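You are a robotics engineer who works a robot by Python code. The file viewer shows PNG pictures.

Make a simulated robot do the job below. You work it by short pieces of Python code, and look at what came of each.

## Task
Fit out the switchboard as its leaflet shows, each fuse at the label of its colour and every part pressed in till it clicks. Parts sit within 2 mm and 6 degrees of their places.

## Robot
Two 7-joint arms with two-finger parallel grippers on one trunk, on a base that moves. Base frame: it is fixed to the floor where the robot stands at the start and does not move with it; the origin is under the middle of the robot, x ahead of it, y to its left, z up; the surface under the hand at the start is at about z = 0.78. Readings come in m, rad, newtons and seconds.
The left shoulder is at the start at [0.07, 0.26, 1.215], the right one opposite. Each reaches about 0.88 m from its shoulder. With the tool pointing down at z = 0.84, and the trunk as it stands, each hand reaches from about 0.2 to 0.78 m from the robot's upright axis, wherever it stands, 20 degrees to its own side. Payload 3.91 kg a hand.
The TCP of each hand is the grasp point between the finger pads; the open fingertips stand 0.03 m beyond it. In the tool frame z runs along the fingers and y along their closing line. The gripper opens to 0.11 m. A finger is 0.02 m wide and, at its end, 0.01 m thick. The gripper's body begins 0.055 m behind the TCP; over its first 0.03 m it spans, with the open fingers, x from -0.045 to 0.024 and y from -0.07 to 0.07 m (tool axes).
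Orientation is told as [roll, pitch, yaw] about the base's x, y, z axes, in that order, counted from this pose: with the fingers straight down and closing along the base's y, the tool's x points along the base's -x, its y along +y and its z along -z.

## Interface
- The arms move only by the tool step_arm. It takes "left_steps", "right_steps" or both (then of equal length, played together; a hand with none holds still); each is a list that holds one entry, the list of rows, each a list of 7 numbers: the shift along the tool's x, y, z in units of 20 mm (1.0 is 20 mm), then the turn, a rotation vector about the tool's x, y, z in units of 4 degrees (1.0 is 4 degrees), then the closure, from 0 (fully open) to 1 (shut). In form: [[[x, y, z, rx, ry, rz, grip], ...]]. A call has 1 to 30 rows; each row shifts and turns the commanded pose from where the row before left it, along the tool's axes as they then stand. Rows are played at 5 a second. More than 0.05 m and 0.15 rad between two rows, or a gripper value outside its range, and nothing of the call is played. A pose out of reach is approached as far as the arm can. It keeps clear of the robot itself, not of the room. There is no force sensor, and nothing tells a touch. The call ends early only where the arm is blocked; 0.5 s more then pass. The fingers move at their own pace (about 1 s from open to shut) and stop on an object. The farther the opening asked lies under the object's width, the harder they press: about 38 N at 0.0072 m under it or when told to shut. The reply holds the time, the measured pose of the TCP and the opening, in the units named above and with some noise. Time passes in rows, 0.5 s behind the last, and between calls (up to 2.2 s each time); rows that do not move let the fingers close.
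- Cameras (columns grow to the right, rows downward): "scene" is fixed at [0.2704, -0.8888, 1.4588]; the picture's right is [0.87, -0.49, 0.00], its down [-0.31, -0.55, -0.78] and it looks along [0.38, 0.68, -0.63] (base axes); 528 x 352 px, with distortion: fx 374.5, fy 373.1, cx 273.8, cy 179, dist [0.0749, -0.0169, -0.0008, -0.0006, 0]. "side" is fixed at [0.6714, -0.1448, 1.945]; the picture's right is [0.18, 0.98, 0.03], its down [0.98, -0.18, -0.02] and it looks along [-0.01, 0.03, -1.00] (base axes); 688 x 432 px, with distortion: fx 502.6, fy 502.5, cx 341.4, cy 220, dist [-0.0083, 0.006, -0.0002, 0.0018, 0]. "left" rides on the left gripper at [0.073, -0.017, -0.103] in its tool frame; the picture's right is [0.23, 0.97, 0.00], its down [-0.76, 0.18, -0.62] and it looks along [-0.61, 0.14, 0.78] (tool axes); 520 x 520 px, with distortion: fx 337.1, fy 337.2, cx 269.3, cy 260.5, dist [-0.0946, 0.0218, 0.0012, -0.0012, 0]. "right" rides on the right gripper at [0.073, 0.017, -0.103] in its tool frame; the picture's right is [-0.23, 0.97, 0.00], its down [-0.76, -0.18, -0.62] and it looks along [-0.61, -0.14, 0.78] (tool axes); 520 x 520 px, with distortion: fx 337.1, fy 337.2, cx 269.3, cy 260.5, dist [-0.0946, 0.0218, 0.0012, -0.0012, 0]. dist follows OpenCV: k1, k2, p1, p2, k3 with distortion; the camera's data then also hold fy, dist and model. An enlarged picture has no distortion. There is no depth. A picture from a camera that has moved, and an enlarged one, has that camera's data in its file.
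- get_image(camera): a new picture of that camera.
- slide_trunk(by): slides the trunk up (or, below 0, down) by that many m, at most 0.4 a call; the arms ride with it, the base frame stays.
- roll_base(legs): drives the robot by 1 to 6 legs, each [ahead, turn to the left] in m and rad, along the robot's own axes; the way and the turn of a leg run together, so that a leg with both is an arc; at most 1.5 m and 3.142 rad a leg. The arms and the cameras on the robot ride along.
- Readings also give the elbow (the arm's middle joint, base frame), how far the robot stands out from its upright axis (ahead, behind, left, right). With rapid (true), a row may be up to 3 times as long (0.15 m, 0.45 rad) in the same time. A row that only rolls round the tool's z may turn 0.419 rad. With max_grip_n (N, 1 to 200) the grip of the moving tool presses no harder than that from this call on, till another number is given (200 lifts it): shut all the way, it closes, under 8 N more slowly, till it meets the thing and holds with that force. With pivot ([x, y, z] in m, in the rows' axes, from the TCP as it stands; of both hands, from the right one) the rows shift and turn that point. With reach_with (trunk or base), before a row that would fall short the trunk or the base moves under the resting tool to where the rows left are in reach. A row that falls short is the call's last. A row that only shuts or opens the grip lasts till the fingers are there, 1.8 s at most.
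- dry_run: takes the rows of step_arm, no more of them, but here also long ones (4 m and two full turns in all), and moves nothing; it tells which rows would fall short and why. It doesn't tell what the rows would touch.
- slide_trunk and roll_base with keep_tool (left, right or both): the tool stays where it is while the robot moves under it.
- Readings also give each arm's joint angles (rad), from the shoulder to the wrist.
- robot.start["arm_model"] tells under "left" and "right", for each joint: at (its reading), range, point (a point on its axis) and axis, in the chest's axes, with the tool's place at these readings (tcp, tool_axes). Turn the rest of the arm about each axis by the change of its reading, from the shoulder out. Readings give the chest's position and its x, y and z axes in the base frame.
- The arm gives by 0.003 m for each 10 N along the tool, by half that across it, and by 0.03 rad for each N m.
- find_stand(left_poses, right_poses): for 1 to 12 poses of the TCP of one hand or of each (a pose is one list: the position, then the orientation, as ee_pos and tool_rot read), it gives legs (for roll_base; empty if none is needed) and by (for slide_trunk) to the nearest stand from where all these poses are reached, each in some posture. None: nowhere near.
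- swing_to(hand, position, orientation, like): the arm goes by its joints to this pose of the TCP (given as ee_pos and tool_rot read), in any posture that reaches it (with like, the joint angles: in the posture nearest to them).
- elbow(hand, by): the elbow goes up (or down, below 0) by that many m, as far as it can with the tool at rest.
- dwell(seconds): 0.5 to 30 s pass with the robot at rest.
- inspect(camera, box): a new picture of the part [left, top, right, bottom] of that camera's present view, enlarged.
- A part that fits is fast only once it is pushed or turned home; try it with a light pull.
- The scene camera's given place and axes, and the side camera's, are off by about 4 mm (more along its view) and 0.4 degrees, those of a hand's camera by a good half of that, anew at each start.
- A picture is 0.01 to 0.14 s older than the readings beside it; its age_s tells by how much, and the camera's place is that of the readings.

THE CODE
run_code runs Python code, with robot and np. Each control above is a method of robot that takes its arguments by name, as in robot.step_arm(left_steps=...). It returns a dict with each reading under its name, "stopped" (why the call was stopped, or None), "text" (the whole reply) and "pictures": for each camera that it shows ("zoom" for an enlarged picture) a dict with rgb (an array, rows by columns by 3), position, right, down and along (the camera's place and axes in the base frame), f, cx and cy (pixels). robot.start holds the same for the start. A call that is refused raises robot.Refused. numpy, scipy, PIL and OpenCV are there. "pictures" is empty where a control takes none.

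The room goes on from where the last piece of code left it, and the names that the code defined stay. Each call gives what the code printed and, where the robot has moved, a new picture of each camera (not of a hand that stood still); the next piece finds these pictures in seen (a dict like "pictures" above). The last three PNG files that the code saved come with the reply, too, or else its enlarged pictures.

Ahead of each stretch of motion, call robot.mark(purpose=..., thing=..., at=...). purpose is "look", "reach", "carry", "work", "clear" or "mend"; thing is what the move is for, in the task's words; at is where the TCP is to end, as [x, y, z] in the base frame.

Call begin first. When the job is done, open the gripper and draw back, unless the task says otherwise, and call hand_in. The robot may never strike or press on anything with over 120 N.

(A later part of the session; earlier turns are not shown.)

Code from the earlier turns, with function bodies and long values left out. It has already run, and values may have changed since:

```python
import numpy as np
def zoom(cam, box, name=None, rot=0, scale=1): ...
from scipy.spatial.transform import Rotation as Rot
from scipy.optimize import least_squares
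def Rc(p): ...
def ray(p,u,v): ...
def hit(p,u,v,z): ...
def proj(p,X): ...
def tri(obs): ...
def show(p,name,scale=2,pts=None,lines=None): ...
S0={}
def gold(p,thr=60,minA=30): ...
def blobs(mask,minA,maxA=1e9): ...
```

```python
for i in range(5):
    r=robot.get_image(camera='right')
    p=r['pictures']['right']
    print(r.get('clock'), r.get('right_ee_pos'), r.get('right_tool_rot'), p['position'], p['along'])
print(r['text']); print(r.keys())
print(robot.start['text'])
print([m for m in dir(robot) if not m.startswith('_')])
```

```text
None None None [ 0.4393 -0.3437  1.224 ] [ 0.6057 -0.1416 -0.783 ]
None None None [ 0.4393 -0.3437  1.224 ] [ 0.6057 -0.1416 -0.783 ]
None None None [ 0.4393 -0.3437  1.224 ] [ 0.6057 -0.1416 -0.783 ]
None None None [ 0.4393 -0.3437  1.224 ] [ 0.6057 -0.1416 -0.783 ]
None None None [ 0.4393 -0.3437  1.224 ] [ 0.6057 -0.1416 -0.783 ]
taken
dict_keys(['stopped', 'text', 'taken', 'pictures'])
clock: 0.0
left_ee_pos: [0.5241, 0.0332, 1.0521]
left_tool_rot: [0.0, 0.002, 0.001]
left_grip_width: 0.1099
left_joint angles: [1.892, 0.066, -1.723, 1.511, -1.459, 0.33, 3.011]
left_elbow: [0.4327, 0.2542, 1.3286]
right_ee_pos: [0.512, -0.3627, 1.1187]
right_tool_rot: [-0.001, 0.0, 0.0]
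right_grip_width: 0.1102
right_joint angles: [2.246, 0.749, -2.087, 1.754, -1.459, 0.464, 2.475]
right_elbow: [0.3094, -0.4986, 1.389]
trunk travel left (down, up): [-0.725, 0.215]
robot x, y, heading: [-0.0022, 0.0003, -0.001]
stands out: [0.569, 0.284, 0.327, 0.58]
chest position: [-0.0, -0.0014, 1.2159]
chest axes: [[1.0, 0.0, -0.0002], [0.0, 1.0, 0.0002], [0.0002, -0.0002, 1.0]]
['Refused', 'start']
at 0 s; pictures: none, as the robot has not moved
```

```python
for k,p in S0.items(): p['cam']=k.split('_')[0]; p['shot']=p['cam']+'0'
OBS=[]  # (name, pic, u, v, sigma_px)
def add(pic,d,scale=2,sig=0.7):
    p=S0[pic] if isinstance(pic,str) else pic
    for n,(U,V) in d.items():
        OBS.append((n,p,(U+.5)/scale-.5,(V+.5)/scale-.5,sig))
# pads: slot index 0..5 from the robot's left; n near, f far
add('side_board',{'p5n':(159.57,122.5),'p4n':(229.53,122.52),'p3n':(299.43,122.5),'p2n':(369.07,122.62),'p1n':(438.48,122.53),'p0n':(508.14,122.59),
 'p5f':(159.5,185.95),'p4f':(229.47,185.93),'p3f':(299.37,185.64),'p2f':(369.03,185.52),'p1f':(438.5,185.3),'p0f':(508.12,185.38)},1,0.3)
add('scene_board',{'p1n':(165.8,123.73),'p2n':(178.87,152.46),'p3n':(192.59,182.32),'p4n':(206.81,213.37),'p5n':(221.61,245.78),
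 'p1f':(201.76,114.99),'p2f':(215.59,143.38),'p3f':(229.77,172.76),'p4f':(244.92,203.37),'p5f':(260.5,235.5)},1,0.4)
add('right_board',{'p3n':(227.06,200.73),'p4n':(170.21,203.67),'p5n':(113.74,206.58),'p0f':(393.19,244.66),'p1f':(337.79,247.33),'p2f':(282.86,249.96),'p3f':(227.58,252.97),'p4f':(172.96,255.67),'p5f':(118.34,258.19)},1,0.3)
add('right_board',{'p2n':(568.5,396),'p1n':(683.5,390),'p0n':(798.5,384),'sRn':(62,278),'sLn':(968,229),'sRf':(139.5,825),'sLf':(880.5,792)},2,0.5)
add('side_board',{'sRn':(142,91),'sLn':(1201.5,90.5),'sRf':(139.5,813),'sLf':(1202,810)},2,0.5)
add('scene_board',{'sRn':(384.5,620),'sLn':(190,154),'sRf':(834,494.5),'sLf':(579,62)},2,0.5)
# labels
add('side_board',{'lb_nR':(309,486),'lb_nL':(541,486),'lb_fR':(309,548),'lb_fL':(541,548),'lr_nR':(795.5,485),'lr_nL':(1026.5,485),'lr_fR':(795.5,547),'lr_fL':(1026.5,546.5)})
add('right_board',{'lb_nR':(238,605),'lb_nL':(413,597),'lb_fR':(241,650),'lb_fL':(414,642),'lr_nR':(607.5,588),'lr_nL':(786,579),'lr_fR':(605.5,633),'lr_fL':(782,624)})
add('scene_board',{'lb_nR':(592,457),'lb_nL':(540.5,353),'lb_fR':(631,448),'lb_fL':(577,344.5),'lr_nR':(487,247),'lr_nL':(440.5,157),'lr_fR':(520,238),'lr_fL':(474,149.5)})
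# tray top corners
add('side_fuse',{'t_nR':(219,103),'t_nL':(508.5,103),'t_fR':(220,747),'t_fL':(510,746),'pin':(937,489),'te_nR':(888,388),'te_nL':(1002,401),'te_fR':(865,581),'te_fL':(980,595)})
add('scene_fuse',{'t_nR':(130,570),'t_nL':(76,438),'t_fR':(582,465),'t_fL':(512,345),'pin':(255.5,144),'te_nR':(198,204),'te_nL':(186,159),'te_fR':(329,190),'te_fL':(317,145)})
add('right_fuse',{'t_nR':(311,127),'t_nL':(654,110),'t_fL':(436,808),'te_fR':(890,667),'te_fL':(1005,676)})
add('left_fuse',{'t_nR':(145,50),'t_nL':(499,196),'t_fR':(127,693),'pin':(834,797),'te_fR':(761,820),'te_fL':(866,869)})
# frame top corners
add('side_frame',{'f_nR':(170,282),'f_nL':(1049,245),'f_fR':(180,583),'f_fL':(1059,544),'fi_nR':(195,327),'fi_nL':(1026,291),'fi_fR':(202,535),'fi_fL':(1034,498)})
add('scene_frame',{'f_nR':(582,603),'f_nL':(232,150),'f_fR':(803,539),'f_fL':(434,96),'fi_nR':(605,580),'fi_nL':(272,151),'fi_fR':(759,535),'fi_fL':(413,114)})
add('right_frame',{'f_nR':(95,441),'f_nL':(940,381),'f_fR':(125,655),'f_fL':(917,601),'fi_nR':(123,474),'fi_nL':(913,419),'fi_fR':(141,622),'fi_fL':(898,570)})
# white socket 1
add('side_wr',{'w_hn':(739.5,307),'w_hf':(714.5,407),'w_nR':(694,247),'w_nL':(811,274),'w_fR':(647,440),'w_fL':(765,467)})
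add('scene_mods',{'w_hn':(591,153),'w_hf':(681,147),'w_nR':(559,205),'w_nL':(535,115),'w_fR':(737,190),'w_fL':(709,102)})
add('right_mods',{'w_hn':(703.5,854),'w_hf':(702.5,933),'w_nR':(648,800),'w_nL':(763,819),'w_fR':(647,962),'w_fL':(762,978)})
CAMS=['side','scene','right','left']
def corr(p,D,E=None):
    d=D[p['cam']]; R=Rc(p); U,_,Vt=np.linalg.svd(R); R=U@Vt
    q=dict(p); R2=R@Rot.from_rotvec(d[3:]).as_matrix(); pos=np.array(p['position'])+R@d[:3]
    if E is not None and p.get('shot') in E:
        e=E[p['shot']]; pos=pos+e[:3]; R2=Rot.from_rotvec(e[3:]).as_matrix()@R2
    q['position']=pos;q['right'],q['down'],q['along']=R2.T
    return q
def BA(extra=None,shot_sig=(0.0004,0.0008),verbose=True,X0=None):
    names=sorted({o[0] for o in OBS}); cnt={n:len({o[1]['shot'] for o in OBS if o[0]==n}) for n in names}
    names=[n for n in names if cnt[n]>=2]; ob=[o for o in OBS if o[0] in names]
    shots=sorted({o[1]['shot'] for o in ob if o[1]['cam'] in('left','right')})
    ix={n:i for i,n in enumerate(names)}
    Xi=np.array([tri([(o[1],o[2],o[3]) for o in ob if o[0]==n])[0] for n in names])
    groups={}
    for o in ob: groups.setdefault(id(o[1]),[]).append(o)
    G=[(g[0][1],np.array([ix[o[0]] for o in g]),np.array([[o[2],o[3]] for o in g]),np.array([o[4] for o in g])) for g in groups.values()]
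    def unpack(x):
        D={c:x[6*i:6*i+6] for i,c in enumerate(CAMS)}; k=24
        E={s:x[k+6*i:k+6*i+6] for i,s in enumerate(shots)}; k+=6*len(shots)
        return D,E,x[k:].reshape(-1,3)
    def f(x):
        D,E,X=unpack(x); r=[]
        for p,i,uv,s in G: r.append(((proj(corr(p,D,E),X[i])-uv)/s[:,None]).ravel())
        for c in CAMS:
            s=np.array([.003,.003,.006,.005,.005,.005]) if c in('side','scene') else np.array([.0016,.0016,.002,.003,.003,.003])
            r.append(D[c]/s)
        for s in shots: r.append(E[s]/np.repeat(shot_sig,3))
        if extra: r.append(extra(D,E,{n:X[ix[n]] for n in names}))
        return np.concatenate(r)
    x0=np.concatenate([np.zeros(24+6*len(shots)),Xi.ravel()])
    sol=least_squares(f,x0,x_scale=1e-3,loss='soft_l1',f_scale=2.0,max_nfev=60)
    D,E,X=unpack(sol.x); P={n:X[ix[n]] for n in names}
    cov=np.linalg.pinv(sol.jac.T@sol.jac); sd=np.sqrt(np.diag(cov)); Ds,Es,Xs=unpack(sd)
    if verbose:
        print('cost',sol.cost,'n',len(sol.fun))
        for c in CAMS: print(c,D[c]*1000,'+-',Ds[c]*1000)
        for s in shots: print(s,E[s]*1000)
        for o in ob:
            e=proj(corr(o[1],D,E),P[o[0]])[0]-o[2:4]
            if np.linalg.norm(e)/o[4]>2.8: print('resid',o[0],o[1]['shot'],e)
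    return D,E,P,{n:Xs[ix[n]] for n in names}
def level(D,E,P):
    z=np.array([P[n][2] for n in P if n[0]=='p' and n!='pin']); r=list((z-z.mean())/0.0002)
    for g in (['sRn','sLn','sRf','sLf'],['t_nR','t_nL','t_fR','t_fL'],['f_nR','f_nL','f_fR','f_fL']):
        z=np.array([P[n][2] for n in g]); r+=list((z-z.mean())/0.0002)
    return np.array(r)
D,E,P,Ps=BA(level)
for n in P: print(n,P[n],Ps[n]*1000)
```

```text
cost 22.264653325713866 n 342
side [-0.1549 -0.6793  1.2379  1.8882 -2.7055 -0.9235] +- [2.3117 2.4266 3.3998 2.2823 2.0877 1.9037]
scene [-0.7094  1.095   0.8962  1.1668 -5.9103  7.9553] +- [1.8519 1.8218 3.2189 1.4232 1.8226 1.9463]
right [-0.4664 -0.4876 -0.1077 -2.4053 -0.3112  0.7571] +- [1.2636 1.2205 1.3542 1.904  1.7838 1.7225]
left [ 0.161   1.2663  0.2482 -0.5257  2.0657 -0.9153] +- [1.402  1.3803 1.4785 2.5404 2.6343 2.1599]
left0 [ 0.06    0.0243  0.0381  0.0754 -0.0207  0.1373]
right0 [-0.0322 -0.0221 -0.0154 -0.0206 -0.159  -0.0555]
f_fL [ 0.8216 -0.2791  0.8011] [2.1548 1.4792 2.3155]
f_fR [ 0.7981 -0.4433  0.801 ] [2.075  1.7658 2.3098]
f_nL [ 0.7657 -0.271   0.801 ] [1.9653 1.4236 2.3115]
f_nR [ 0.7422 -0.4351  0.8012] [1.8944 1.6987 2.3074]
fi_fL [ 0.8123 -0.2823  0.8011] [2.1253 1.4711 2.3537]
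fi_fR [ 0.7901 -0.4377  0.8011] [2.0428 1.7414 2.3205]
fi_nL [ 0.7735 -0.2768  0.8014] [1.9988 1.4319 2.3364]
fi_nR [ 0.7513 -0.4319  0.8014] [1.923  1.6944 2.307 ]
lb_fL [ 0.6126 -0.3683  0.8008] [1.5703 1.4618 2.3138]
lb_fR [ 0.6046 -0.4114  0.8008] [1.5609 1.5525 2.3086]
lb_nL [ 0.601  -0.3661  0.8011] [1.5475 1.4516 2.3123]
lb_nR [ 0.593  -0.409   0.8012] [1.5396 1.5415 2.3078]
lr_fL [ 0.629  -0.2778  0.801 ] [1.6064 1.3391 2.3284]
lr_fR [ 0.6211 -0.3209  0.8012] [1.5858 1.3838 2.3185]
lr_nL [ 0.6175 -0.2758  0.8012] [1.5821 1.3297 2.3251]
lr_nR [ 0.6097 -0.3188  0.8012] [1.564  1.3754 2.3196]
p0f [ 0.5958 -0.2738  0.801 ] [1.5293 1.3056 2.2664]
p0n [ 0.5723 -0.2694  0.801 ] [1.49   1.2943 2.2678]
p1f [ 0.591  -0.2997  0.801 ] [1.5179 1.3303 2.2655]
p1n [ 0.5675 -0.2954  0.801 ] [1.4794 1.3181 2.2664]
p2f [ 0.5863 -0.3255  0.8009] [1.509  1.3633 2.2651]
p2n [ 0.5628 -0.3213  0.801 ] [1.4718 1.3497 2.2658]
p3f [ 0.5816 -0.3515  0.801 ] [1.5021 1.405  2.2646]
p3n [ 0.558  -0.3472  0.801 ] [1.4648 1.388  2.265 ]
p4f [ 0.5769 -0.3775  0.801 ] [1.4971 1.4541 2.264 ]
p4n [ 0.5533 -0.3732  0.801 ] [1.4611 1.4362 2.2647]
p5f [ 0.5721 -0.4034  0.801 ] [1.4941 1.5105 2.2637]
p5n [ 0.5485 -0.3991  0.8011] [1.4595 1.4915 2.2645]
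pin [ 0.6593 -0.0545  0.8155] [1.7454 1.4688 2.2972]
sLf [ 0.6842 -0.2545  0.797 ] [1.745  1.3478 2.2922]
sLn [ 0.5492 -0.2299  0.797 ] [1.4659 1.2793 2.2901]
sRf [ 0.6481 -0.4525  0.797 ] [1.661  1.6802 2.2863]
sRn [ 0.513  -0.4279  0.797 ] [1.435  1.556  2.2872]
t_fL [ 0.6926 -0.1421  0.7904] [1.8145 1.3864 2.3493]
t_fR [ 0.6827 -0.1969  0.7905] [1.7763 1.3572 2.3554]
t_nL [ 0.5713 -0.12    0.7904] [1.5327 1.3465 2.3407]
t_nR [ 0.5613 -0.1747  0.7903] [1.5004 1.2988 2.3379]
te_fL [ 0.6806 -0.0496  0.805 ] [1.8187 1.5003 2.3472]
te_fR [ 0.674  -0.0705  0.8049] [1.7858 1.4558 2.336 ]
te_nL [ 0.645  -0.0386  0.8059] [1.735  1.5363 2.3911]
te_nR [ 0.6386 -0.0594  0.8054] [1.7082 1.4883 2.3807]
w_fL [ 0.6648 -0.5234  0.805 ] [1.7154 1.8952 2.2759]
w_fR [ 0.6556 -0.5445  0.8053] [1.7011 1.9555 2.2721]
w_hf [ 0.6517 -0.5305  0.8059] [1.6861 1.9079 2.2692]
w_hn [ 0.6342 -0.5227  0.8065] [1.6455 1.8734 2.2646]
w_nL [ 0.6303 -0.5086  0.8055] [1.6328 1.828  2.2702]
w_nR [ 0.6212 -0.5293  0.8051] [1.6235 1.8878 2.2684]
at 0 s; pictures: none, as the robot has not moved
```

```python
S0['scene_clip']=zoom('scene',[270,192,335,250]); S0['right_clip']=zoom('right',[290,135,377,222]); S0['scene_finger']=zoom('scene',[215,85,303,160])
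for k in ['scene_clip','right_clip','scene_finger']:
    S0[k]['cam']=k.split('_')[0]; S0[k]['shot']=S0[k]['cam']+'0'
show(S0['scene_clip'],'a.png',2.5);show(S0['right_clip'],'b.png');show(S0['scene_finger'],'c.png',2.5)
```

```text
at 0 s; pictures: a.png, b.png, c.png
```

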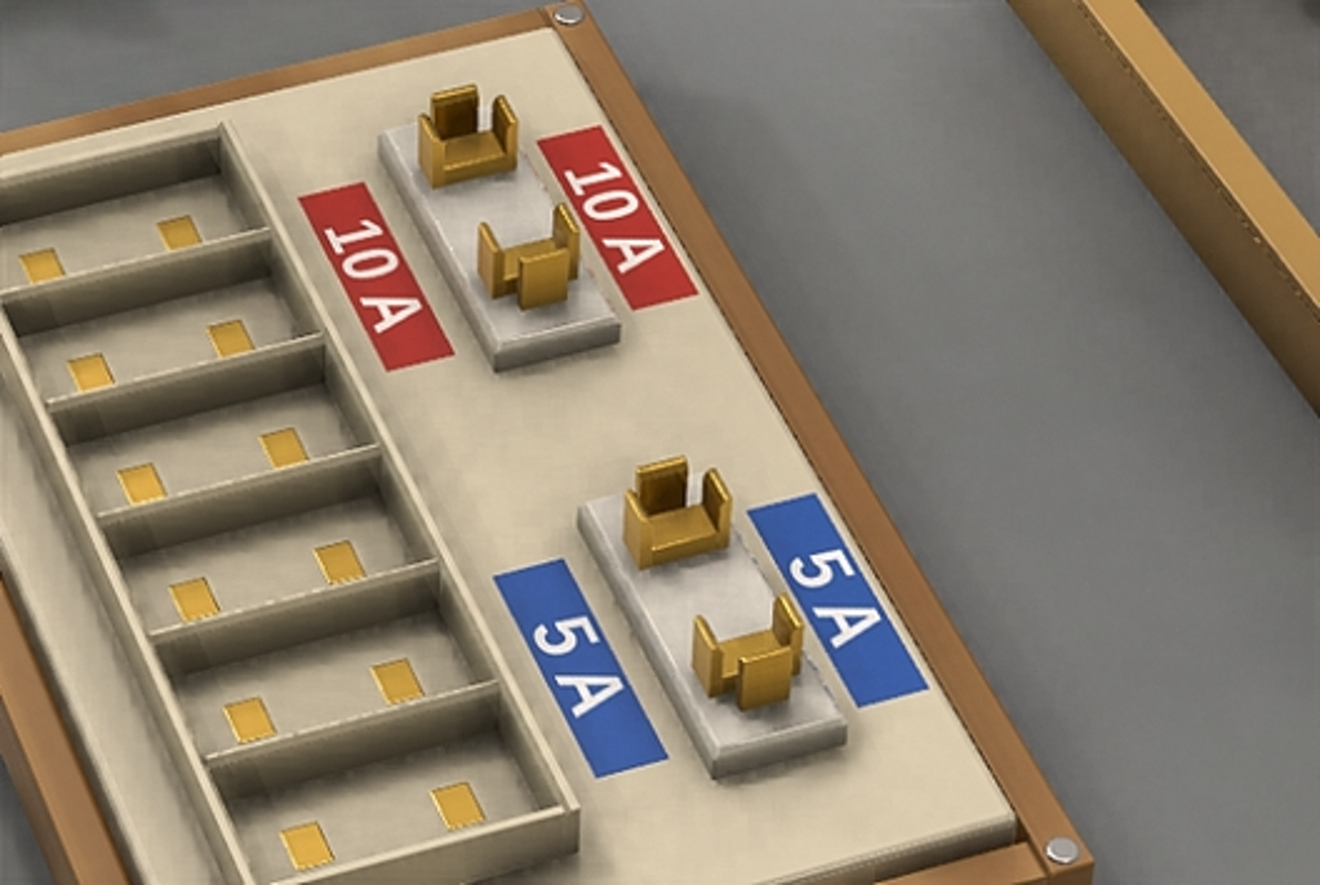

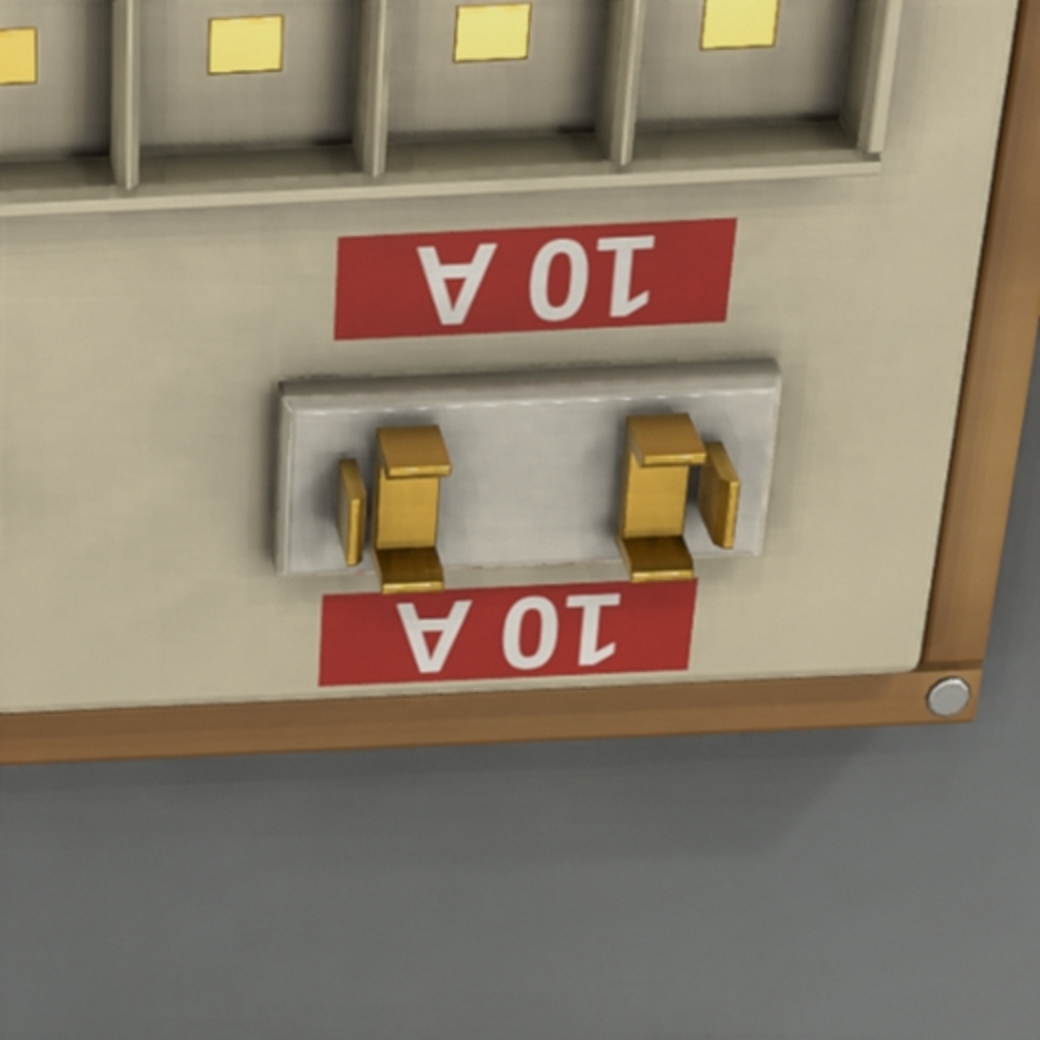

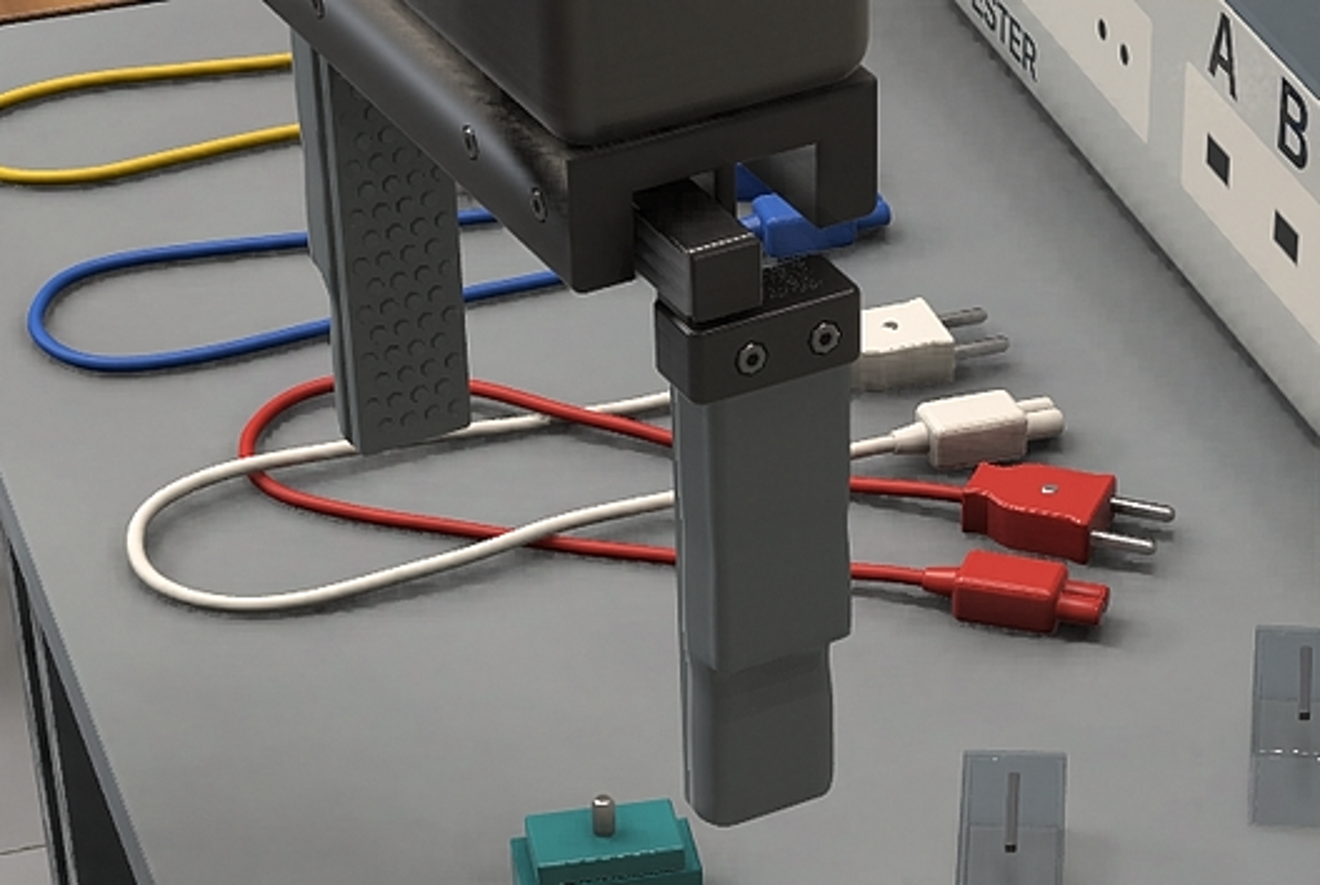

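```python
def C(k): return corr(S0[k] if isinstance(k,str) else k,D,E)
def px(U,V,s=2): return ((U+.5)/s-.5,(V+.5)/s-.5)
def T(*a):
    ob=[]
    for q in a:
        s=q[3] if len(q)>3 else 2
        ob.append((C(q[0]),)+px(q[1],q[2],s))
    return tri(ob)
def board(P):
    pads=np.array([P['p%d%s'%(i,s)] for i in range(6) for s in 'nf']); o=pads.mean(0)
    b=(pads[0]+pads[1]+pads[2]+pads[3]-pads[8]-pads[9]-pads[10]-pads[11]); b[2]=0; b/=np.linalg.norm(b)
    a=np.array([b[1],-b[0],0]); return o,a,b,np.arctan2(a[1],a[0])
Bo,Ba,Bb,Byaw=board(P); print(Bo,np.degrees(Byaw))
def toB(X): X=np.array(X); return np.array([(X-Bo)@Ba*1000,(X-Bo)@Bb*1000,X[2]*1000])
def fromB(a,b,z): q=Bo+Ba*a/1000+Bb*b/1000; q[2]=z/1000; return q
def pr(n,t): print(n,np.round(toB(t[0]),1),np.round(np.array(t[1])*1000,2))
pr('clipR near jaw top R',T(('right_clip',384,472),('side_board',806,594),('scene_clip',496,250,2.5)))
pr('clipR near jaw top L',T(('right_clip',451,469),('side_board',846,594),('scene_clip',480,224,2.5)))
pr('clipR far jaw top R',T(('right_clip',383,589),('side_board',806,666),('scene_clip',577,228,2.5)))
pr('clipL near jaw top R',T(('right_clip',641,461),('side_board',956,594),('scene_clip',435,140,2.5)))
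pr('clipL far jaw top R',T(('right_clip',632,578),('side_board',956,666),('scene_clip',515,119,2.5)))
pr('clipL floor near R',T(('right_clip',622,536),('scene_clip',505,155,2.5)))
pr('stopR',T(('right_clip',356,500),('side_board',787,609),('scene_clip',520,261,2.5)))
pr('stopL',T(('right_clip',733,482),('side_board',1015,608),('scene_clip',431,93,2.5)))
pr('plinth nR',T(('right_clip',289,408),('side_board',764,574),('scene_clip',497,346,2.5)))
pr('plinth fR',T(('right_clip',283,573),('side_board',764,684),('scene_clip',618,320,2.5)))
pr('wall fR top',T(('right_board',182,591),('side_board',230,443),('scene_board',585,474)))
pr('wall nR top',T(('right_board',156,367),('side_board',232,171),('scene_board',414,520)))
pr('wall nL top',T(('right_board',879,329),('side_board',1088,171),('scene_board',253,154)))
pr('wall fL top',T(('right_board',850,554),('side_board',1088,442),('scene_board',403,119)))
for n in ['p0n','p0f','p1n','p5n','lr_nL','lr_fR','lb_nL','lb_fR','pin','te_nR','te_fL','w_nR','w_nL','w_fL','f_nR','f_nL','f_fR','fi_nR','fi_fL']: print(n,np.round(toB(P[n]),1))
pr('w shoulder nR',T(('scene_mods',537,225),('side_wr',710,224),('right_mods',654,767)))
pr('w bottom nL',T(('scene_mods',507,181),('side_wr',856,251),('right_mods',788,749)))
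pr('w bottom nR',T(('scene_mods',530,274),('right_mods',677,731)))
pr('frame bottom nR',T(('scene_frame',570,669),('right_frame',97,381)))
pr('frame bottom nL',T(('scene_frame',226,214),('right_frame',917,321)))
pr('knob top',T(('scene_fuse',901.5,278),('side_cov',382,524)))
pr('cover1 nR',T(('scene_fuse',576,225),('side_cov',608,93)))
pr('cover1 fR',T(('scene_fuse',666,225),('side_cov',558,222)))
pr('cover1 nL',T(('scene_fuse',578,101),('side_cov',905,211)))
pr('cover1 fL',T(('scene_fuse',669,102),('side_cov',853,341)))
pr('cover1 rib',T(('scene_fuse',620,185),('side_cov',654,188)))
t=T(('scene_finger',360,454,2.5),('right_fuse',43,683)); print(t, t[0]-robot.start['right_ee_pos'])
t=T(('scene_finger',470,426,2.5),('right_fuse',43,975)); print(t, t[0]-robot.start['right_ee_pos'])
```

```text
[ 0.5722 -0.3364  0.801 ] -10.357116344779248
clipR near jaw top R [ 54.2  28.5 817.5] [0.33 0.25 0.24]
clipR near jaw top L [ 54.3  35.9 816.8] [0.28 0.17 0.27]
clipR far jaw top R [ 68.   28.7 818. ] [0.04 0.13 0.15]
clipL near jaw top R [ 54.2  56.6 817.5] [0.17 0.24 0.32]
clipL far jaw top R [ 68.   56.6 818. ] [0.06 0.1  0.08]
clipL floor near R [ 66.4  56.6 810.4] [0.01 0.01]
stopR [ 57.1  25.2 817.4] [0.21 0.09 0.27]
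stopL [ 57.2  67.3 817.8] [0.52 0.37 0.21]
plinth nR [ 50.7  18.8 806.2] [0.33 0.28 0.14]
plinth fR [ 71.5  18.8 805.2] [0.08 0.25 0.25]
wall fR top [ 25.8 -80.3 810.4] [0.2  0.14 0.08]
wall nR top [-25.6 -80.2 810.4] [0.24 0.08 0.29]
wall nL top [-25.4  80.4 809.8] [0.21 0.03 0.19]
wall fL top [ 25.5  80.5 809.3] [0.32 0.35 0.08]
p0n [-11.9  65.9 801. ]
p0f [ 12.   65.9 801. ]
p1n [-12.   39.5 801. ]
p5n [-12.  -65.9 801.1]
lr_nL [ 33.7  67.8 801.2]
lr_fR [ 45.3  24.1 801.2]
lb_nL [ 33.7 -24.1 801.1]
lb_fR [ 45.4 -67.9 800.8]
pin [ 35.  293.  815.5]
te_nR [ 15.5 284.4 805.4]
te_fL [ 55.1 301.6 805. ]
w_nR [  82.9 -181.   805.1]
w_nL [  88.1 -158.9  805.5]
w_fL [ 124.8 -167.3  805. ]
f_nR [185.  -66.5 801.2]
f_nL [178.6  99.1 801. ]
f_fR [241.4 -64.5 801. ]
fi_nR [193.3 -61.7 801.4]
fi_fL [226.5  96.4 801.1]
w shoulder nR [  78.8 -180.1  799.1] [0.1 0.1 0.1]
w bottom nL [  84.3 -157.5  782.9] [0.34 0.06 0.28]
w bottom nR [  79.4 -179.7  781.6] [0.1 0.1]
frame bottom nR [184.9 -66.8 781. ] [0.2 0.2]
frame bottom nL [178.7  99.  780.1] [0.01 0.01]
knob top [193.8 199.5 794.9] [0.14 0.14]
cover1 nR [112.3 242.3 803.5] [0.61 0.61]
cover1 fR [136.2 232.9 804.2] [0.1 0.1]
cover1 nL [134.2 298.7 804. ] [0.06 0.06]
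cover1 fL [158.7 288.7 804.5] [0.06 0.06]
cover1 rib [129.4 251.  807.3] [0.12 0.12]
(array([ 0.5028, -0.3051,  1.0904]), [0.0005062547648460837, 0.0005062547648462883]) [-0.0092  0.0576 -0.0283]
(array([ 0.5226, -0.305 ,  1.0899]), [0.0007087521207280175, 0.0007087521207279139]) [ 0.0106  0.0577 -0.0288]
at 0 s; pictures: none, as the robot has not moved
```

```python
def H(k,U,V,z,s=2): return hit(C(k),*px(U,V,s),z)
def rect(k,c,z):
    Q=np.array([H(k,U,V,z) for U,V in c])  # nR,nL,fL,fR
    a=(Q[2]+Q[3]-Q[0]-Q[1])/2; b=(Q[1]+Q[2]-Q[0]-Q[3])/2
    ya=np.arctan2(a[1],a[0]); yb=np.arctan2(b[1],b[0])-np.pi/2; la,lb=np.linalg.norm(a),np.linalg.norm(b)
    return Q.mean(0),np.degrees((ya*la**2+yb*lb**2)/(la**2+lb**2)),round(la*1000,1),round(lb*1000,1)
def locate():
    L={}
    L['teal']=rect('side_fuse',[(888,388),(1002,401),(980,595),(865,581)],.8053)
    L['w1']=rect('side_wr',[(693,247),(811,274),(765,467),(647,440)],.8053)
    L['red']=rect('side_wr',[(421,392),(531,435),(456,619),(344,574)],.8053)
    L['w2']=rect('side_sock2',[(663,325),(781,351),(737,544),(620,516)],.8053)
    L['b1']=rect('side_blk',[(413,187),(531,201),(507,394),(388,381)],.8053)
    L['b2']=rect('side_blk',[(777,457),(892,429),(940,616),(824,648)],.8053)
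    L['frame']=rect('side_frame',[(170,282),(1049,245),(1059,544),(180,583)],.801)
    L['c1']=rect('side_cov',[(608,93),(905,211),(853,341),(558,222)],.804)
    L['c2']=rect('side_cov',[(768,586),(1062,713),(1007,842),(713,713)],.804)
    L['fr']=rect('side_fuse',[(226,291),(416,243),(428,292),(238,341)],.7955)
    L['fb']=rect('side_fuse',[(378,514),(428,519),(402,716),(352,711)],.7955)
    L['knob']=(H('side_cov',382,524,.795),0)
    return L
L=locate()
for k,v in L.items(): print(k,v,np.round(toB(v[0]),1))
AM=robot.start['arm_model']
def FK(h,q,all=False):
    m=AM[h]; R=np.eye(3); t=np.zeros(3); pts=[]
    for i in range(7):
        ax=np.array(m['axis'][i]); ax/=np.linalg.norm(ax); p=np.array(m['point'][i]); pts.append(R@p+t)
        Ri=Rot.from_rotvec(ax*(q[i]-m['at'][i])).as_matrix(); t=t+R@(p-Ri@p); R=R@Ri
    pos=R@np.array(m['tcp'])+t; Rt=R@np.array(m['tool_axes']).T
    return (pos,Rt,pts) if all else (pos,Rt)
R0=np.diag([-1.,1,-1])
def Ry(yaw): return Rot.from_euler('z',yaw,degrees=True).as_matrix()@R0
def IK(h,pos,yaw,stand,q0=None):
    x,y,th,z=stand; Rb=Rot.from_euler('z',th).as_matrix()
    pc=Rb.T@(np.array(pos)-[x,y,z]); Rt=Rb.T@Ry(yaw); rg=np.array(AM[h]['range'])
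    q0=np.clip(np.array(AM[h]['at']) if q0 is None else q0,rg[:,0]+1e-3,rg[:,1]-1e-3)
    def f(q):
        p,R=FK(h,q); u=(q-rg.mean(1))/(rg[:,1]-rg[:,0])*2
        return np.concatenate([(p-pc)*1000,Rot.from_matrix(R@Rt.T).as_rotvec()*300,0.3*u**3])
    s=least_squares(f,q0,bounds=(rg[:,0],rg[:,1])); 
    return s.x,np.linalg.norm(s.fun[:6]),np.minimum(s.x-rg[:,0],rg[:,1]-s.x).min()
by=np.degrees(Byaw)
tg={'right':[('fr',L['fr'][0],L['fr'][1]+90),('fb',L['fb'][0],L['fb'][1]),('holdB',fromB(61,-46,815),by+90),('holdR',fromB(61,46,815),by+90)]+[(k,L[k][0],L[k][1]+90) for k in ['teal','w1','red','b1','b2','frame','c1','c2']]+[('knob',L['knob'][0],by+90),('s5',fromB(0,-66,820),by+90),('s1',fromB(0,40,820),by+90)],
 'left':[(k,L[k][0],L[k][1]-90) for k in ['w2','teal','c2','fr']]+[('s0',fromB(0,66,820),by-90),('holdR',fromB(61,46,815),by-90)]}
for stand in [(0.189,-0.017,-0.18,1.215),(0.2,0,0,1.215),(0.2,0,0,1.3)]:
    print(stand)
    for h in tg:
        for n,p,y in tg[h]:
            q,e,m=IK(h,p+[0,0,0.025],y,stand); print('  ',h,n,np.round(q,2),round(e,1),round(m,2))
```

```text
teal (array([ 0.6595, -0.0545,  0.8053]), np.float64(-17.196739168854734), np.float64(37.0), np.float64(21.9)) [ 35.2 293.  805.3]
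w1 (array([ 0.643 , -0.5265,  0.8053]), np.float64(-23.42202987793258), np.float64(37.4), np.float64(22.7)) [ 103.8 -174.2  805.3]
red (array([ 0.6605, -0.5849,  0.8053]), np.float64(-32.421790319420566), np.float64(37.2), np.float64(22.4)) [ 131.5 -228.6  805.3]
w2 (array([0.8049, 0.3266, 0.8053]), np.float64(-23.73942803326409), np.float64(37.6), np.float64(23.2)) [109.8 694.  805.3]
b1 (array([ 0.5105, -0.5542,  0.8053]), np.float64(-17.09624570073006), np.float64(36.9), np.float64(22.4)) [ -21.5 -225.3  805.3]
b2 (array([ 0.5701, -0.4888,  0.8053]), np.float64(3.989802190550415), np.float64(36.9), np.float64(22.4)) [  25.3 -150.3  805.3]
frame (array([ 0.7819, -0.3571,  0.801 ]), np.float64(-8.208535427115104), np.float64(56.7), np.float64(165.9)) [210.   17.3 801. ]
c1 (array([ 0.753 , -0.0993,  0.804 ]), np.float64(-32.301431927412246), np.float64(26.3), np.float64(60.5)) [135.2 265.7 804. ]
c2 (array([ 0.8507, -0.0874,  0.804 ]), np.float64(-34.0702220040739), np.float64(26.3), np.float64(60.8)) [229.2 295.1 804. ]
fr (array([ 0.6009, -0.1608,  0.7955]), np.float64(3.8753523621927317), np.float64(9.7), np.float64(37.4)) [ -3.3 177.9 795.5]
fb (array([ 0.6638, -0.1602,  0.7955]), np.float64(-17.860434415207973), np.float64(37.9), np.float64(9.6)) [ 58.4 189.8 795.5]
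knob (array([ 0.7988, -0.1751,  0.795 ]), 0) [194.  199.4 795. ]
(0.189, -0.017, -0.18, 1.215)
   right fr [ 1.56  0.11 -2.06  1.83 -1.09 -0.13  1.44] 0.0 0.37
   right fb [ 1.3   0.13 -1.6   1.45 -1.47 -0.25  3.  ] 6.7 0.0
   right holdB [ 1.6   0.66 -2.05  1.79 -1.12 -0.07  1.11] 0.0 0.35
   right holdR [ 1.61  0.44 -2.06  1.78 -1.1  -0.06  1.32] 0.0 0.37
   right teal [ 1.54 -0.18 -2.    1.4  -1.14  0.04  1.72] 0.0 0.22
   right w1 [ 1.55  0.82 -1.99  1.46 -1.13  0.03  0.88] 0.0 0.33
   right red [ 1.52  0.8  -1.99  1.2  -1.14  0.13  0.81] 0.0 0.33
   right b1 [ 1.49  1.18 -1.92  1.87 -1.17 -0.15  0.78] 0.0 0.29
   right b2 [ 1.55  0.94 -2.    1.83 -1.14 -0.12  0.61] 0.0 0.32
   right frame [ 1.51  0.24 -2.05  0.93 -1.13  0.24  0.72] 0.0 0.33
   right c1 [ 1.51 -0.2  -2.03  0.95 -1.16  0.21  1.59] 0.0 0.2
   right c2 [ 1.51 -0.4  -2.57  0.53 -0.79  0.72  1.72] 33.5 0.0
   right knob [ 1.48 -0.18 -2.14  0.68 -1.13  0.35  0.96] 0.0 0.22
   right s5 [ 1.61  0.78 -2.06  2.03 -1.14 -0.17  1.2 ] 0.0 0.33
   right s1 [ 1.63  0.48 -2.09  2.03 -1.1  -0.16  1.49] 0.0 0.36
   left w2 [ 1.54  0.84 -1.99  1.37 -1.14  0.06  0.32] 0.0 0.33
   left teal [ 1.58  0.06 -2.05  1.66 -1.1  -0.03  1.47] 0.0 0.37
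   left c2 [ 1.46 -0.32 -2.57  0.4  -0.94  0.78  0.63] 1.1 0.0
   left fr [ 1.51 -0.23 -1.99  1.46 -1.16 -0.02  1.95] 0.0 0.17
   left s0 [ 1.31 -0.4  -1.59  1.06 -1.47 -0.25  1.44] 25.8 0.0
   left holdR [ 1.32 -0.4  -1.58  0.87 -1.38 -0.24  1.24] 51.7 0.0
(0.2, 0, 0, 1.215)
   right fr [ 1.56  0.35 -2.1   2.07 -1.1  -0.25  1.59] 0.0 0.37
   right fb [ 1.22  0.45 -1.51  1.66 -1.47 -0.28  3.  ] 36.3 0.0
   right holdB [ 1.57  1.   -2.01  1.98 -1.16 -0.17  1.12] 0.0 0.3
   right holdR [ 1.6   0.75 -2.06  2.   -1.13 -0.17  1.39] 0.0 0.33
   right teal [ 1.58  0.08 -2.04  1.71 -1.1  -0.06  1.92] 0.0 0.36
   right w1 [ 1.49  1.18 -1.9   1.62 -1.17 -0.05  0.85] 0.0 0.3
   right red [ 1.47  1.17 -1.89  1.38 -1.16  0.04  0.79] 0.0 0.3
   right b1 [ 0.91  1.52 -1.35  1.95 -1.17 -0.19  0.69] 0.0 0.29
   right b2 [ 1.41  1.3  -1.84  1.96 -1.19 -0.2   0.56] 0.0 0.27
   right frame [ 1.54  0.62 -2.01  1.31 -1.12  0.09  0.85] 0.0 0.35
   right c1 [ 1.56  0.14 -2.03  1.38 -1.12  0.07  1.83] 0.0 0.35
   right c2 [ 1.49 -0.14 -2.19  0.63 -1.12  0.43  1.48] 0.0 0.27
   right knob [ 1.53  0.24 -2.03  1.21 -1.11  0.12  1.19] 0.0 0.35
   right s5 [ 1.56  1.13 -2.01  2.19 -1.2  -0.26  1.19] 0.0 0.27
   right s1 [ 1.61  0.78 -2.1   2.23 -1.15 -0.28  1.56] 0.0 0.28
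   left w2 [ 1.54  0.52 -2.02  1.21 -1.12  0.14  0.31] 0.0 0.34
   left teal [ 1.55 -0.2  -2.01  1.42 -1.14  0.04  1.33] 0.0 0.2
   left c2 [ 1.55 -0.4  -2.52  0.65 -0.74  0.64  0.8 ] 47.4 0.0
   left fr [ 1.26 -0.4  -1.65  1.14 -1.47 -0.27  1.6 ] 10.3 0.0
   left s0 [ 1.24 -0.4  -1.55  1.2  -1.38 -0.34  1.35] 91.7 0.0
   left holdR [ 1.24 -0.4  -1.53  1.06 -1.29 -0.34  1.18] 117.3 0.0
(0.2, 0, 0, 1.3)
   right fr [ 1.31  0.37 -2.03  1.86 -1.09 -0.39  1.38] 0.0 0.37
   right fb [ 1.05  0.39 -1.49  1.57 -1.43 -0.48  3.  ] 0.0 0.0
   right holdB [ 1.26  0.96 -1.84  1.8  -1.08 -0.29  0.97] 0.0 0.38
   right holdR [ 1.32  0.73 -1.94  1.81 -1.09 -0.3   1.22] 0.0 0.38
   right teal [ 1.34  0.08 -2.    1.51 -1.12 -0.2   1.74] 0.0 0.35
   right w1 [ 1.16  1.1  -1.7   1.44 -1.05 -0.12  0.73] 0.0 0.42
   right red [ 1.16  1.08 -1.7   1.19 -1.04 -0.    0.69] 0.0 0.42
   right b1 [ 0.69  1.4  -1.34  1.78 -0.96 -0.25  0.58] 0.0 0.51
   right b2 [ 1.03  1.22 -1.63  1.78 -1.04 -0.29  0.42] 0.0 0.43
   right frame [ 1.3   0.56 -1.87  1.08 -1.08 -0.    0.69] 0.0 0.39
   right c1 [ 1.33  0.11 -1.94  1.15 -1.12 -0.06  1.63] 0.0 0.35
   right c2 [ 1.29 -0.26 -2.57  0.34 -0.85  0.69  1.61] 2.4 0.0
   right knob [ 1.3   0.19 -1.91  0.94 -1.11  0.01  0.98] 0.0 0.36
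   right s5 [ 1.18  1.09 -1.81  2.   -1.09 -0.4   1.01] 0.0 0.37
   right s1 [ 1.31  0.78 -1.98  2.03 -1.1  -0.42  1.37] 0.0 0.36
   left w2 [ 1.32  0.46 -1.89  0.96 -1.09  0.05  0.14] 0.0 0.37
   left teal [ 1.3  -0.2  -1.96  1.19 -1.17 -0.13  1.12] 0.0 0.2
   left c2 [ 1.37 -0.4  -2.57  0.54 -0.67  0.57  0.78] 63.6 0.0
   left fr [ 0.95 -0.4  -1.41  0.86 -1.43 -0.69  1.22] 12.1 0.0
   left s0 [ 0.93 -0.4  -1.41  1.01 -1.31 -0.69  1.01] 90.3 0.0
   left holdR [ 0.91 -0.4  -1.3   0.89 -1.18 -0.76  0.75] 118.8 0.0
at 0 s; pictures: none, as the robot has not moved
```

```python
import time
def ok(h,p,y,stand,dz=0.03):
    q0=np.array([1.5,0.3,-2.0,1.5,-1.1,0,1.2])
    q,e,m=IK(h,np.array(p)+[0,0,dz],y,stand,q0); return (m if e<0.5 else -e/100),q
TG={'w2':(L['w2'][0],L['w2'][1]),'s0':(fromB(0,66,820),by),'teal':L['teal'][:2],'s3':(fromB(0,-13,820),by),'c2':L['c2'][:2],'c1':L['c1'][:2],'hR':(fromB(61,46,815),by),'hB':(fromB(61,-46,815),by),
 'knob':(L['knob'][0],by),'frame':L['frame'][:2],'red':L['red'][:2],'b1':L['b1'][:2],'s5':(fromB(0,-66,820),by),'fr':L['fr'][:2]}
t=time.time()
for stand in [(0.25,-0.03,-0.25,1.215),(0.25,-0.05,-0.35,1.215),(0.23,-0.04,-0.35,1.215),(0.24,-0.10,-0.18,1.215),(0.27,-0.06,-0.3,1.215),(0.24,-0.06,-0.45,1.215)]:
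    print(stand,'edge dist',round(-70-toB([stand[0],stand[1],0])[0]))
    print('  L',{k:round(ok('left',TG[k][0],TG[k][1]-90,stand)[0],2) for k in ['w2','s0','teal','s3','c2','c1','hR','hB','knob']})
    print('  R',{k:round(ok('right',TG[k][0],TG[k][1]+90,stand)[0],2) for k in ['teal','c2','c1','knob','frame','red','b1','s5','s3','fr']})
print(time.time()-t)
def pose(p,y): return list(np.array(p)+[0,0,0.03])+[0,0,np.radians(y)]
r=robot.find_stand(left_poses=[pose(TG[k][0],TG[k][1]-90) for k in ['w2','s0','c2','hR']],right_poses=[pose(TG[k][0],TG[k][1]+90) for k in ['teal','c1','knob','frame','red','b1','s5','fr']])
print(r['text'])
```

```text
(0.25, -0.03, -0.25, 1.215) edge dist 302
  L {'w2': np.float64(0.3), 's0': np.float64(-0.03), 'teal': np.float64(0.37), 's3': np.float64(-0.61), 'c2': np.float64(0.34), 'c1': np.float64(0.37), 'hR': np.float64(-0.18), 'hB': np.float64(-0.86), 'knob': np.float64(0.24)}
  R {'teal': np.float64(0.14), 'c2': np.float64(-0.23), 'c1': np.float64(0.18), 'knob': np.float64(0.27), 'frame': np.float64(0.35), 'red': np.float64(0.33), 'b1': np.float64(0.28), 's5': np.float64(0.31), 's3': np.float64(0.3), 'fr': np.float64(0.36)}
(0.25, -0.05, -0.35, 1.215) edge dist 298
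  L {'w2': np.float64(0.27), 's0': np.float64(0.1), 'teal': np.float64(0.37), 's3': np.float64(-0.18), 'c2': np.float64(0.36), 'c1': np.float64(0.38), 'hR': np.float64(0.08), 'hB': np.float64(-0.41), 'knob': np.float64(0.35)}
  R {'teal': np.float64(0.0), 'c2': np.float64(-0.61), 'c1': np.float64(0.0), 'knob': np.float64(0.04), 'frame': np.float64(0.34), 'red': np.float64(0.34), 'b1': np.float64(0.31), 's5': np.float64(0.35), 's3': np.float64(0.37), 'fr': np.float64(0.26)}
(0.23, -0.04, -0.35, 1.215) edge dist 320
  L {'w2': np.float64(0.28), 's0': np.float64(0.1), 'teal': np.float64(0.37), 's3': np.float64(-0.21), 'c2': np.float64(0.35), 'c1': np.float64(0.37), 'hR': np.float64(0.06), 'hB': np.float64(-0.48), 'knob': np.float64(0.34)}
  R {'teal': np.float64(0.0), 'c2': np.float64(-0.69), 'c1': np.float64(-0.05), 'knob': np.float64(-0.03), 'frame': np.float64(0.33), 'red': np.float64(0.34), 'b1': np.float64(0.31), 's5': np.float64(0.36), 's3': np.float64(0.37), 'fr': np.float64(0.29)}
(0.24, -0.1, -0.18, 1.215) edge dist 299
  L {'w2': np.float64(0.31), 's0': np.float64(0.05), 'teal': np.float64(0.37), 's3': np.float64(-0.29), 'c2': np.float64(0.35), 'c1': np.float64(0.37), 'hR': np.float64(0.02), 'hB': np.float64(-0.55), 'knob': np.float64(0.33)}
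  R {'teal': np.float64(0.04), 'c2': np.float64(-0.41), 'c1': np.float64(0.08), 'knob': np.float64(0.19), 'frame': np.float64(0.36), 'red': np.float64(0.33), 'b1': np.float64(0.28), 's5': np.float64(0.23), 's3': np.float64(0.26), 'fr': np.float64(0.29)}
(0.27, -0.06, -0.3, 1.215) edge dist 277
  L {'w2': np.float64(0.27), 's0': np.float64(0.04), 'teal': np.float64(0.37), 's3': np.float64(-0.3), 'c2': np.float64(0.36), 'c1': np.float64(0.38), 'hR': np.float64(0.03), 'hB': np.float64(-0.51), 'knob': np.float64(0.35)}
  R {'teal': np.float64(0.02), 'c2': np.float64(-0.39), 'c1': np.float64(0.06), 'knob': np.float64(0.17), 'frame': np.float64(0.36), 'red': np.float64(0.34), 'b1': np.float64(0.29), 's5': np.float64(0.26), 's3': np.float64(0.27), 'fr': np.float64(0.28)}
(0.24, -0.06, -0.45, 1.215) edge dist 306
  L {'w2': np.float64(0.27), 's0': np.float64(0.23), 'teal': np.float64(0.31), 's3': np.float64(0.05), 'c2': np.float64(0.36), 'c1': np.float64(0.37), 'hR': np.float64(0.23), 'hB': np.float64(-0.03), 'knob': np.float64(0.36)}
  R {'teal': np.float64(-0.29), 'c2': np.float64(-1.0), 'c1': np.float64(-0.39), 'knob': np.float64(-0.32), 'frame': np.float64(0.23), 'red': np.float64(0.34), 'b1': np.float64(0.34), 's5': np.float64(0.37), 's3': np.float64(0.38), 'fr': np.float64(0.15)}
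23.151557207107544
legs: [[0.375, 0.0], [0.0, -0.524]]
by: 0.1
at 0 s; pictures: scene, side
```

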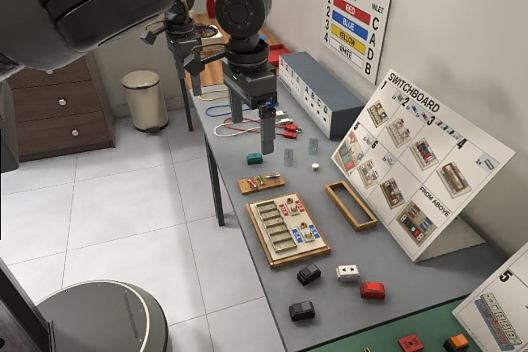

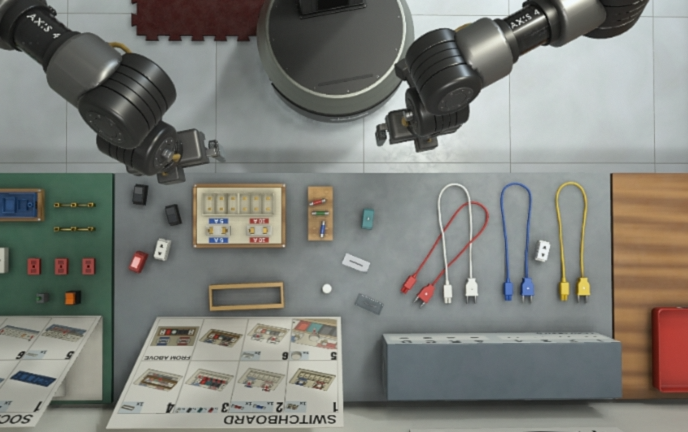

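```python
TG['fb']=(L['fb'][0],L['fb'][1]+90); TG['fb2']=(L['fb'][0],L['fb'][1]-90); TG['s1']=(fromB(0,40,820),by); TG['fput']=(fromB(0,0,815),by)
def arc(s,th): return (s*np.sin(th)/th,s*(1-np.cos(th))/th,th)
for s,th,z in [(0.27,-0.55,1.215),(0.27,-0.62,1.215),(0.30,-0.58,1.215),(0.30,-0.58,1.28)]:
    stand=arc(s,th)+(z,)
    print(s,np.round(stand,3),'edge dist',round(-70-toB([stand[0],stand[1],0])[0]))
    print('  L',{k:float(round(ok('left',TG[k][0],TG[k][1]-90,stand)[0],2)) for k in ['w2','s0','teal','s3','c2','hR','hB','knob','fr','fb','fb2']})
    print('  R',{k:float(round(ok('right',TG[k][0],TG[k][1]+90,stand)[0],2)) for k in ['frame','red','b1','s5','s1']})
pz=zoom('scene',[320,50,528,280]); pz['cam']='scene'
for a,b in [((392,68),(343,426)),((515,152),(108,427))]:
    ps=dict(robot.start['pictures']['scene']);pd=dict(robot.start['pictures']['side'])
    print(tri([(ps,)+a,(pd,)+b]))
```

```text
0.27 [ 0.257 -0.072 -0.55   1.215] edge dist 288
  L {'w2': 0.64, 's0': 0.32, 'teal': 0.15, 's3': 0.16, 'c2': 0.35, 'hR': 0.35, 'hB': 0.13, 'knob': 0.37, 'fr': 0.32, 'fb': -0.7, 'fb2': 0.37}
  R {'frame': 0.07, 'red': 0.35, 'b1': 0.35, 's5': 0.38, 's1': 0.37}
0.27 [ 0.253 -0.081 -0.62   1.215] edge dist 290
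  L {'w2': 0.65, 's0': 0.35, 'teal': 0.09, 's3': 0.25, 'c2': 0.34, 'hR': 0.36, 'hB': 0.24, 'knob': 0.36, 'fr': 0.24, 'fb': -0.75, 'fb2': 0.36}
  R {'frame': -0.15, 'red': 0.34, 'b1': 0.36, 's5': 0.38, 's1': 0.29}
0.3 [ 0.283 -0.085 -0.58   1.215] edge dist 259
  L {'w2': 0.57, 's0': 0.31, 'teal': 0.04, 's3': 0.17, 'c2': 0.34, 'hR': 0.35, 'hB': 0.17, 'knob': 0.36, 'fr': 0.22, 'fb': -0.88, 'fb2': 0.32}
  R {'frame': 0.12, 'red': 0.36, 'b1': 0.35, 's5': 0.38, 's1': 0.33}
0.3 [ 0.283 -0.085 -0.58   1.28 ] edge dist 259
  L {'w2': 0.7, 's0': 0.31, 'teal': 0.21, 's3': 0.17, 'c2': 0.38, 'hR': 0.33, 'hB': 0.16, 'knob': 0.38, 'fr': 0.32, 'fb': -0.56, 'fb2': 0.36}
  R {'frame': 0.05, 'red': 0.37, 'b1': 0.37, 's5': 0.37, 's1': 0.34}
(array([ 1.0213, -0.1862,  1.0507]), [0.005734721919293877, 0.005734721919293946])
(array([ 0.9467, -0.5955,  1.0474]), [0.00928377119844682, 0.009283771198446391])
at 0 s; pictures: 044_zoom.png
```

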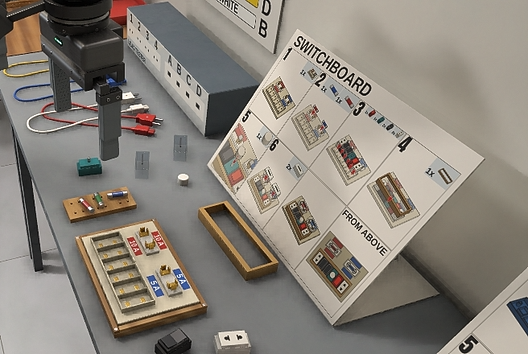

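```python
MOUNT={'left':np.array([0.073,-0.017,-0.103]),'right':np.array([0.073,0.017,-0.103])}
RCT={h:R0.T@Rc(robot.start['pictures'][h]) for h in MOUNT}
print(RCT)
LOG=[]
robot.mark(purpose='reach',thing='red fuse',at=[float(x) for x in L['fr'][0]+[0,0,0.028]])
r=robot.roll_base(legs=[[0.27,-0.57]])
LOG.append(r); print(r['text'])
for h in ['left','right']:
    p=r['pictures'].get(h)
    if p: print(h,p['position'],p['along'])
```

```text
{'left': array([[ 0.2266, -0.7624, -0.6062],
       [ 0.974 ,  0.1776,  0.1406],
       [ 0.0004, -0.6223,  0.7828]]), 'right': array([[-0.2272, -0.7626, -0.6057],
       [ 0.9738, -0.1777, -0.1416],
       [ 0.0004, -0.622 ,  0.783 ]])}
clock: 2.7
left_ee_pos: [0.7128, -0.3359, 1.0527]
left_tool_rot: [0.0, 0.0, -0.582]
left_grip_width: 0.1099
left_joint angles: [1.892, 0.066, -1.723, 1.511, -1.461, 0.328, 3.009]
left_elbow: [0.7583, -0.0993, 1.3274]
right_ee_pos: [0.4856, -0.6589, 1.1206]
right_tool_rot: [-0.001, -0.001, -0.58]
right_grip_width: 0.1102
right_joint angles: [2.244, 0.749, -2.086, 1.752, -1.461, 0.464, 2.475]
right_elbow: [0.2412, -0.6644, 1.3881]
trunk travel left (down, up): [-0.725, 0.215]
robot x, y, heading: [0.2598, -0.0738, -0.581]
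stands out: [0.569, 0.284, 0.327, 0.579]
chest position: [0.2573, -0.0762, 1.2158]
chest axes: [[0.8359, -0.5489, 0.0004], [0.5489, 0.8359, -0.0006], [0.0, 0.0007, 1.0]]
at 3 s; pictures: scene, right, left, side
```

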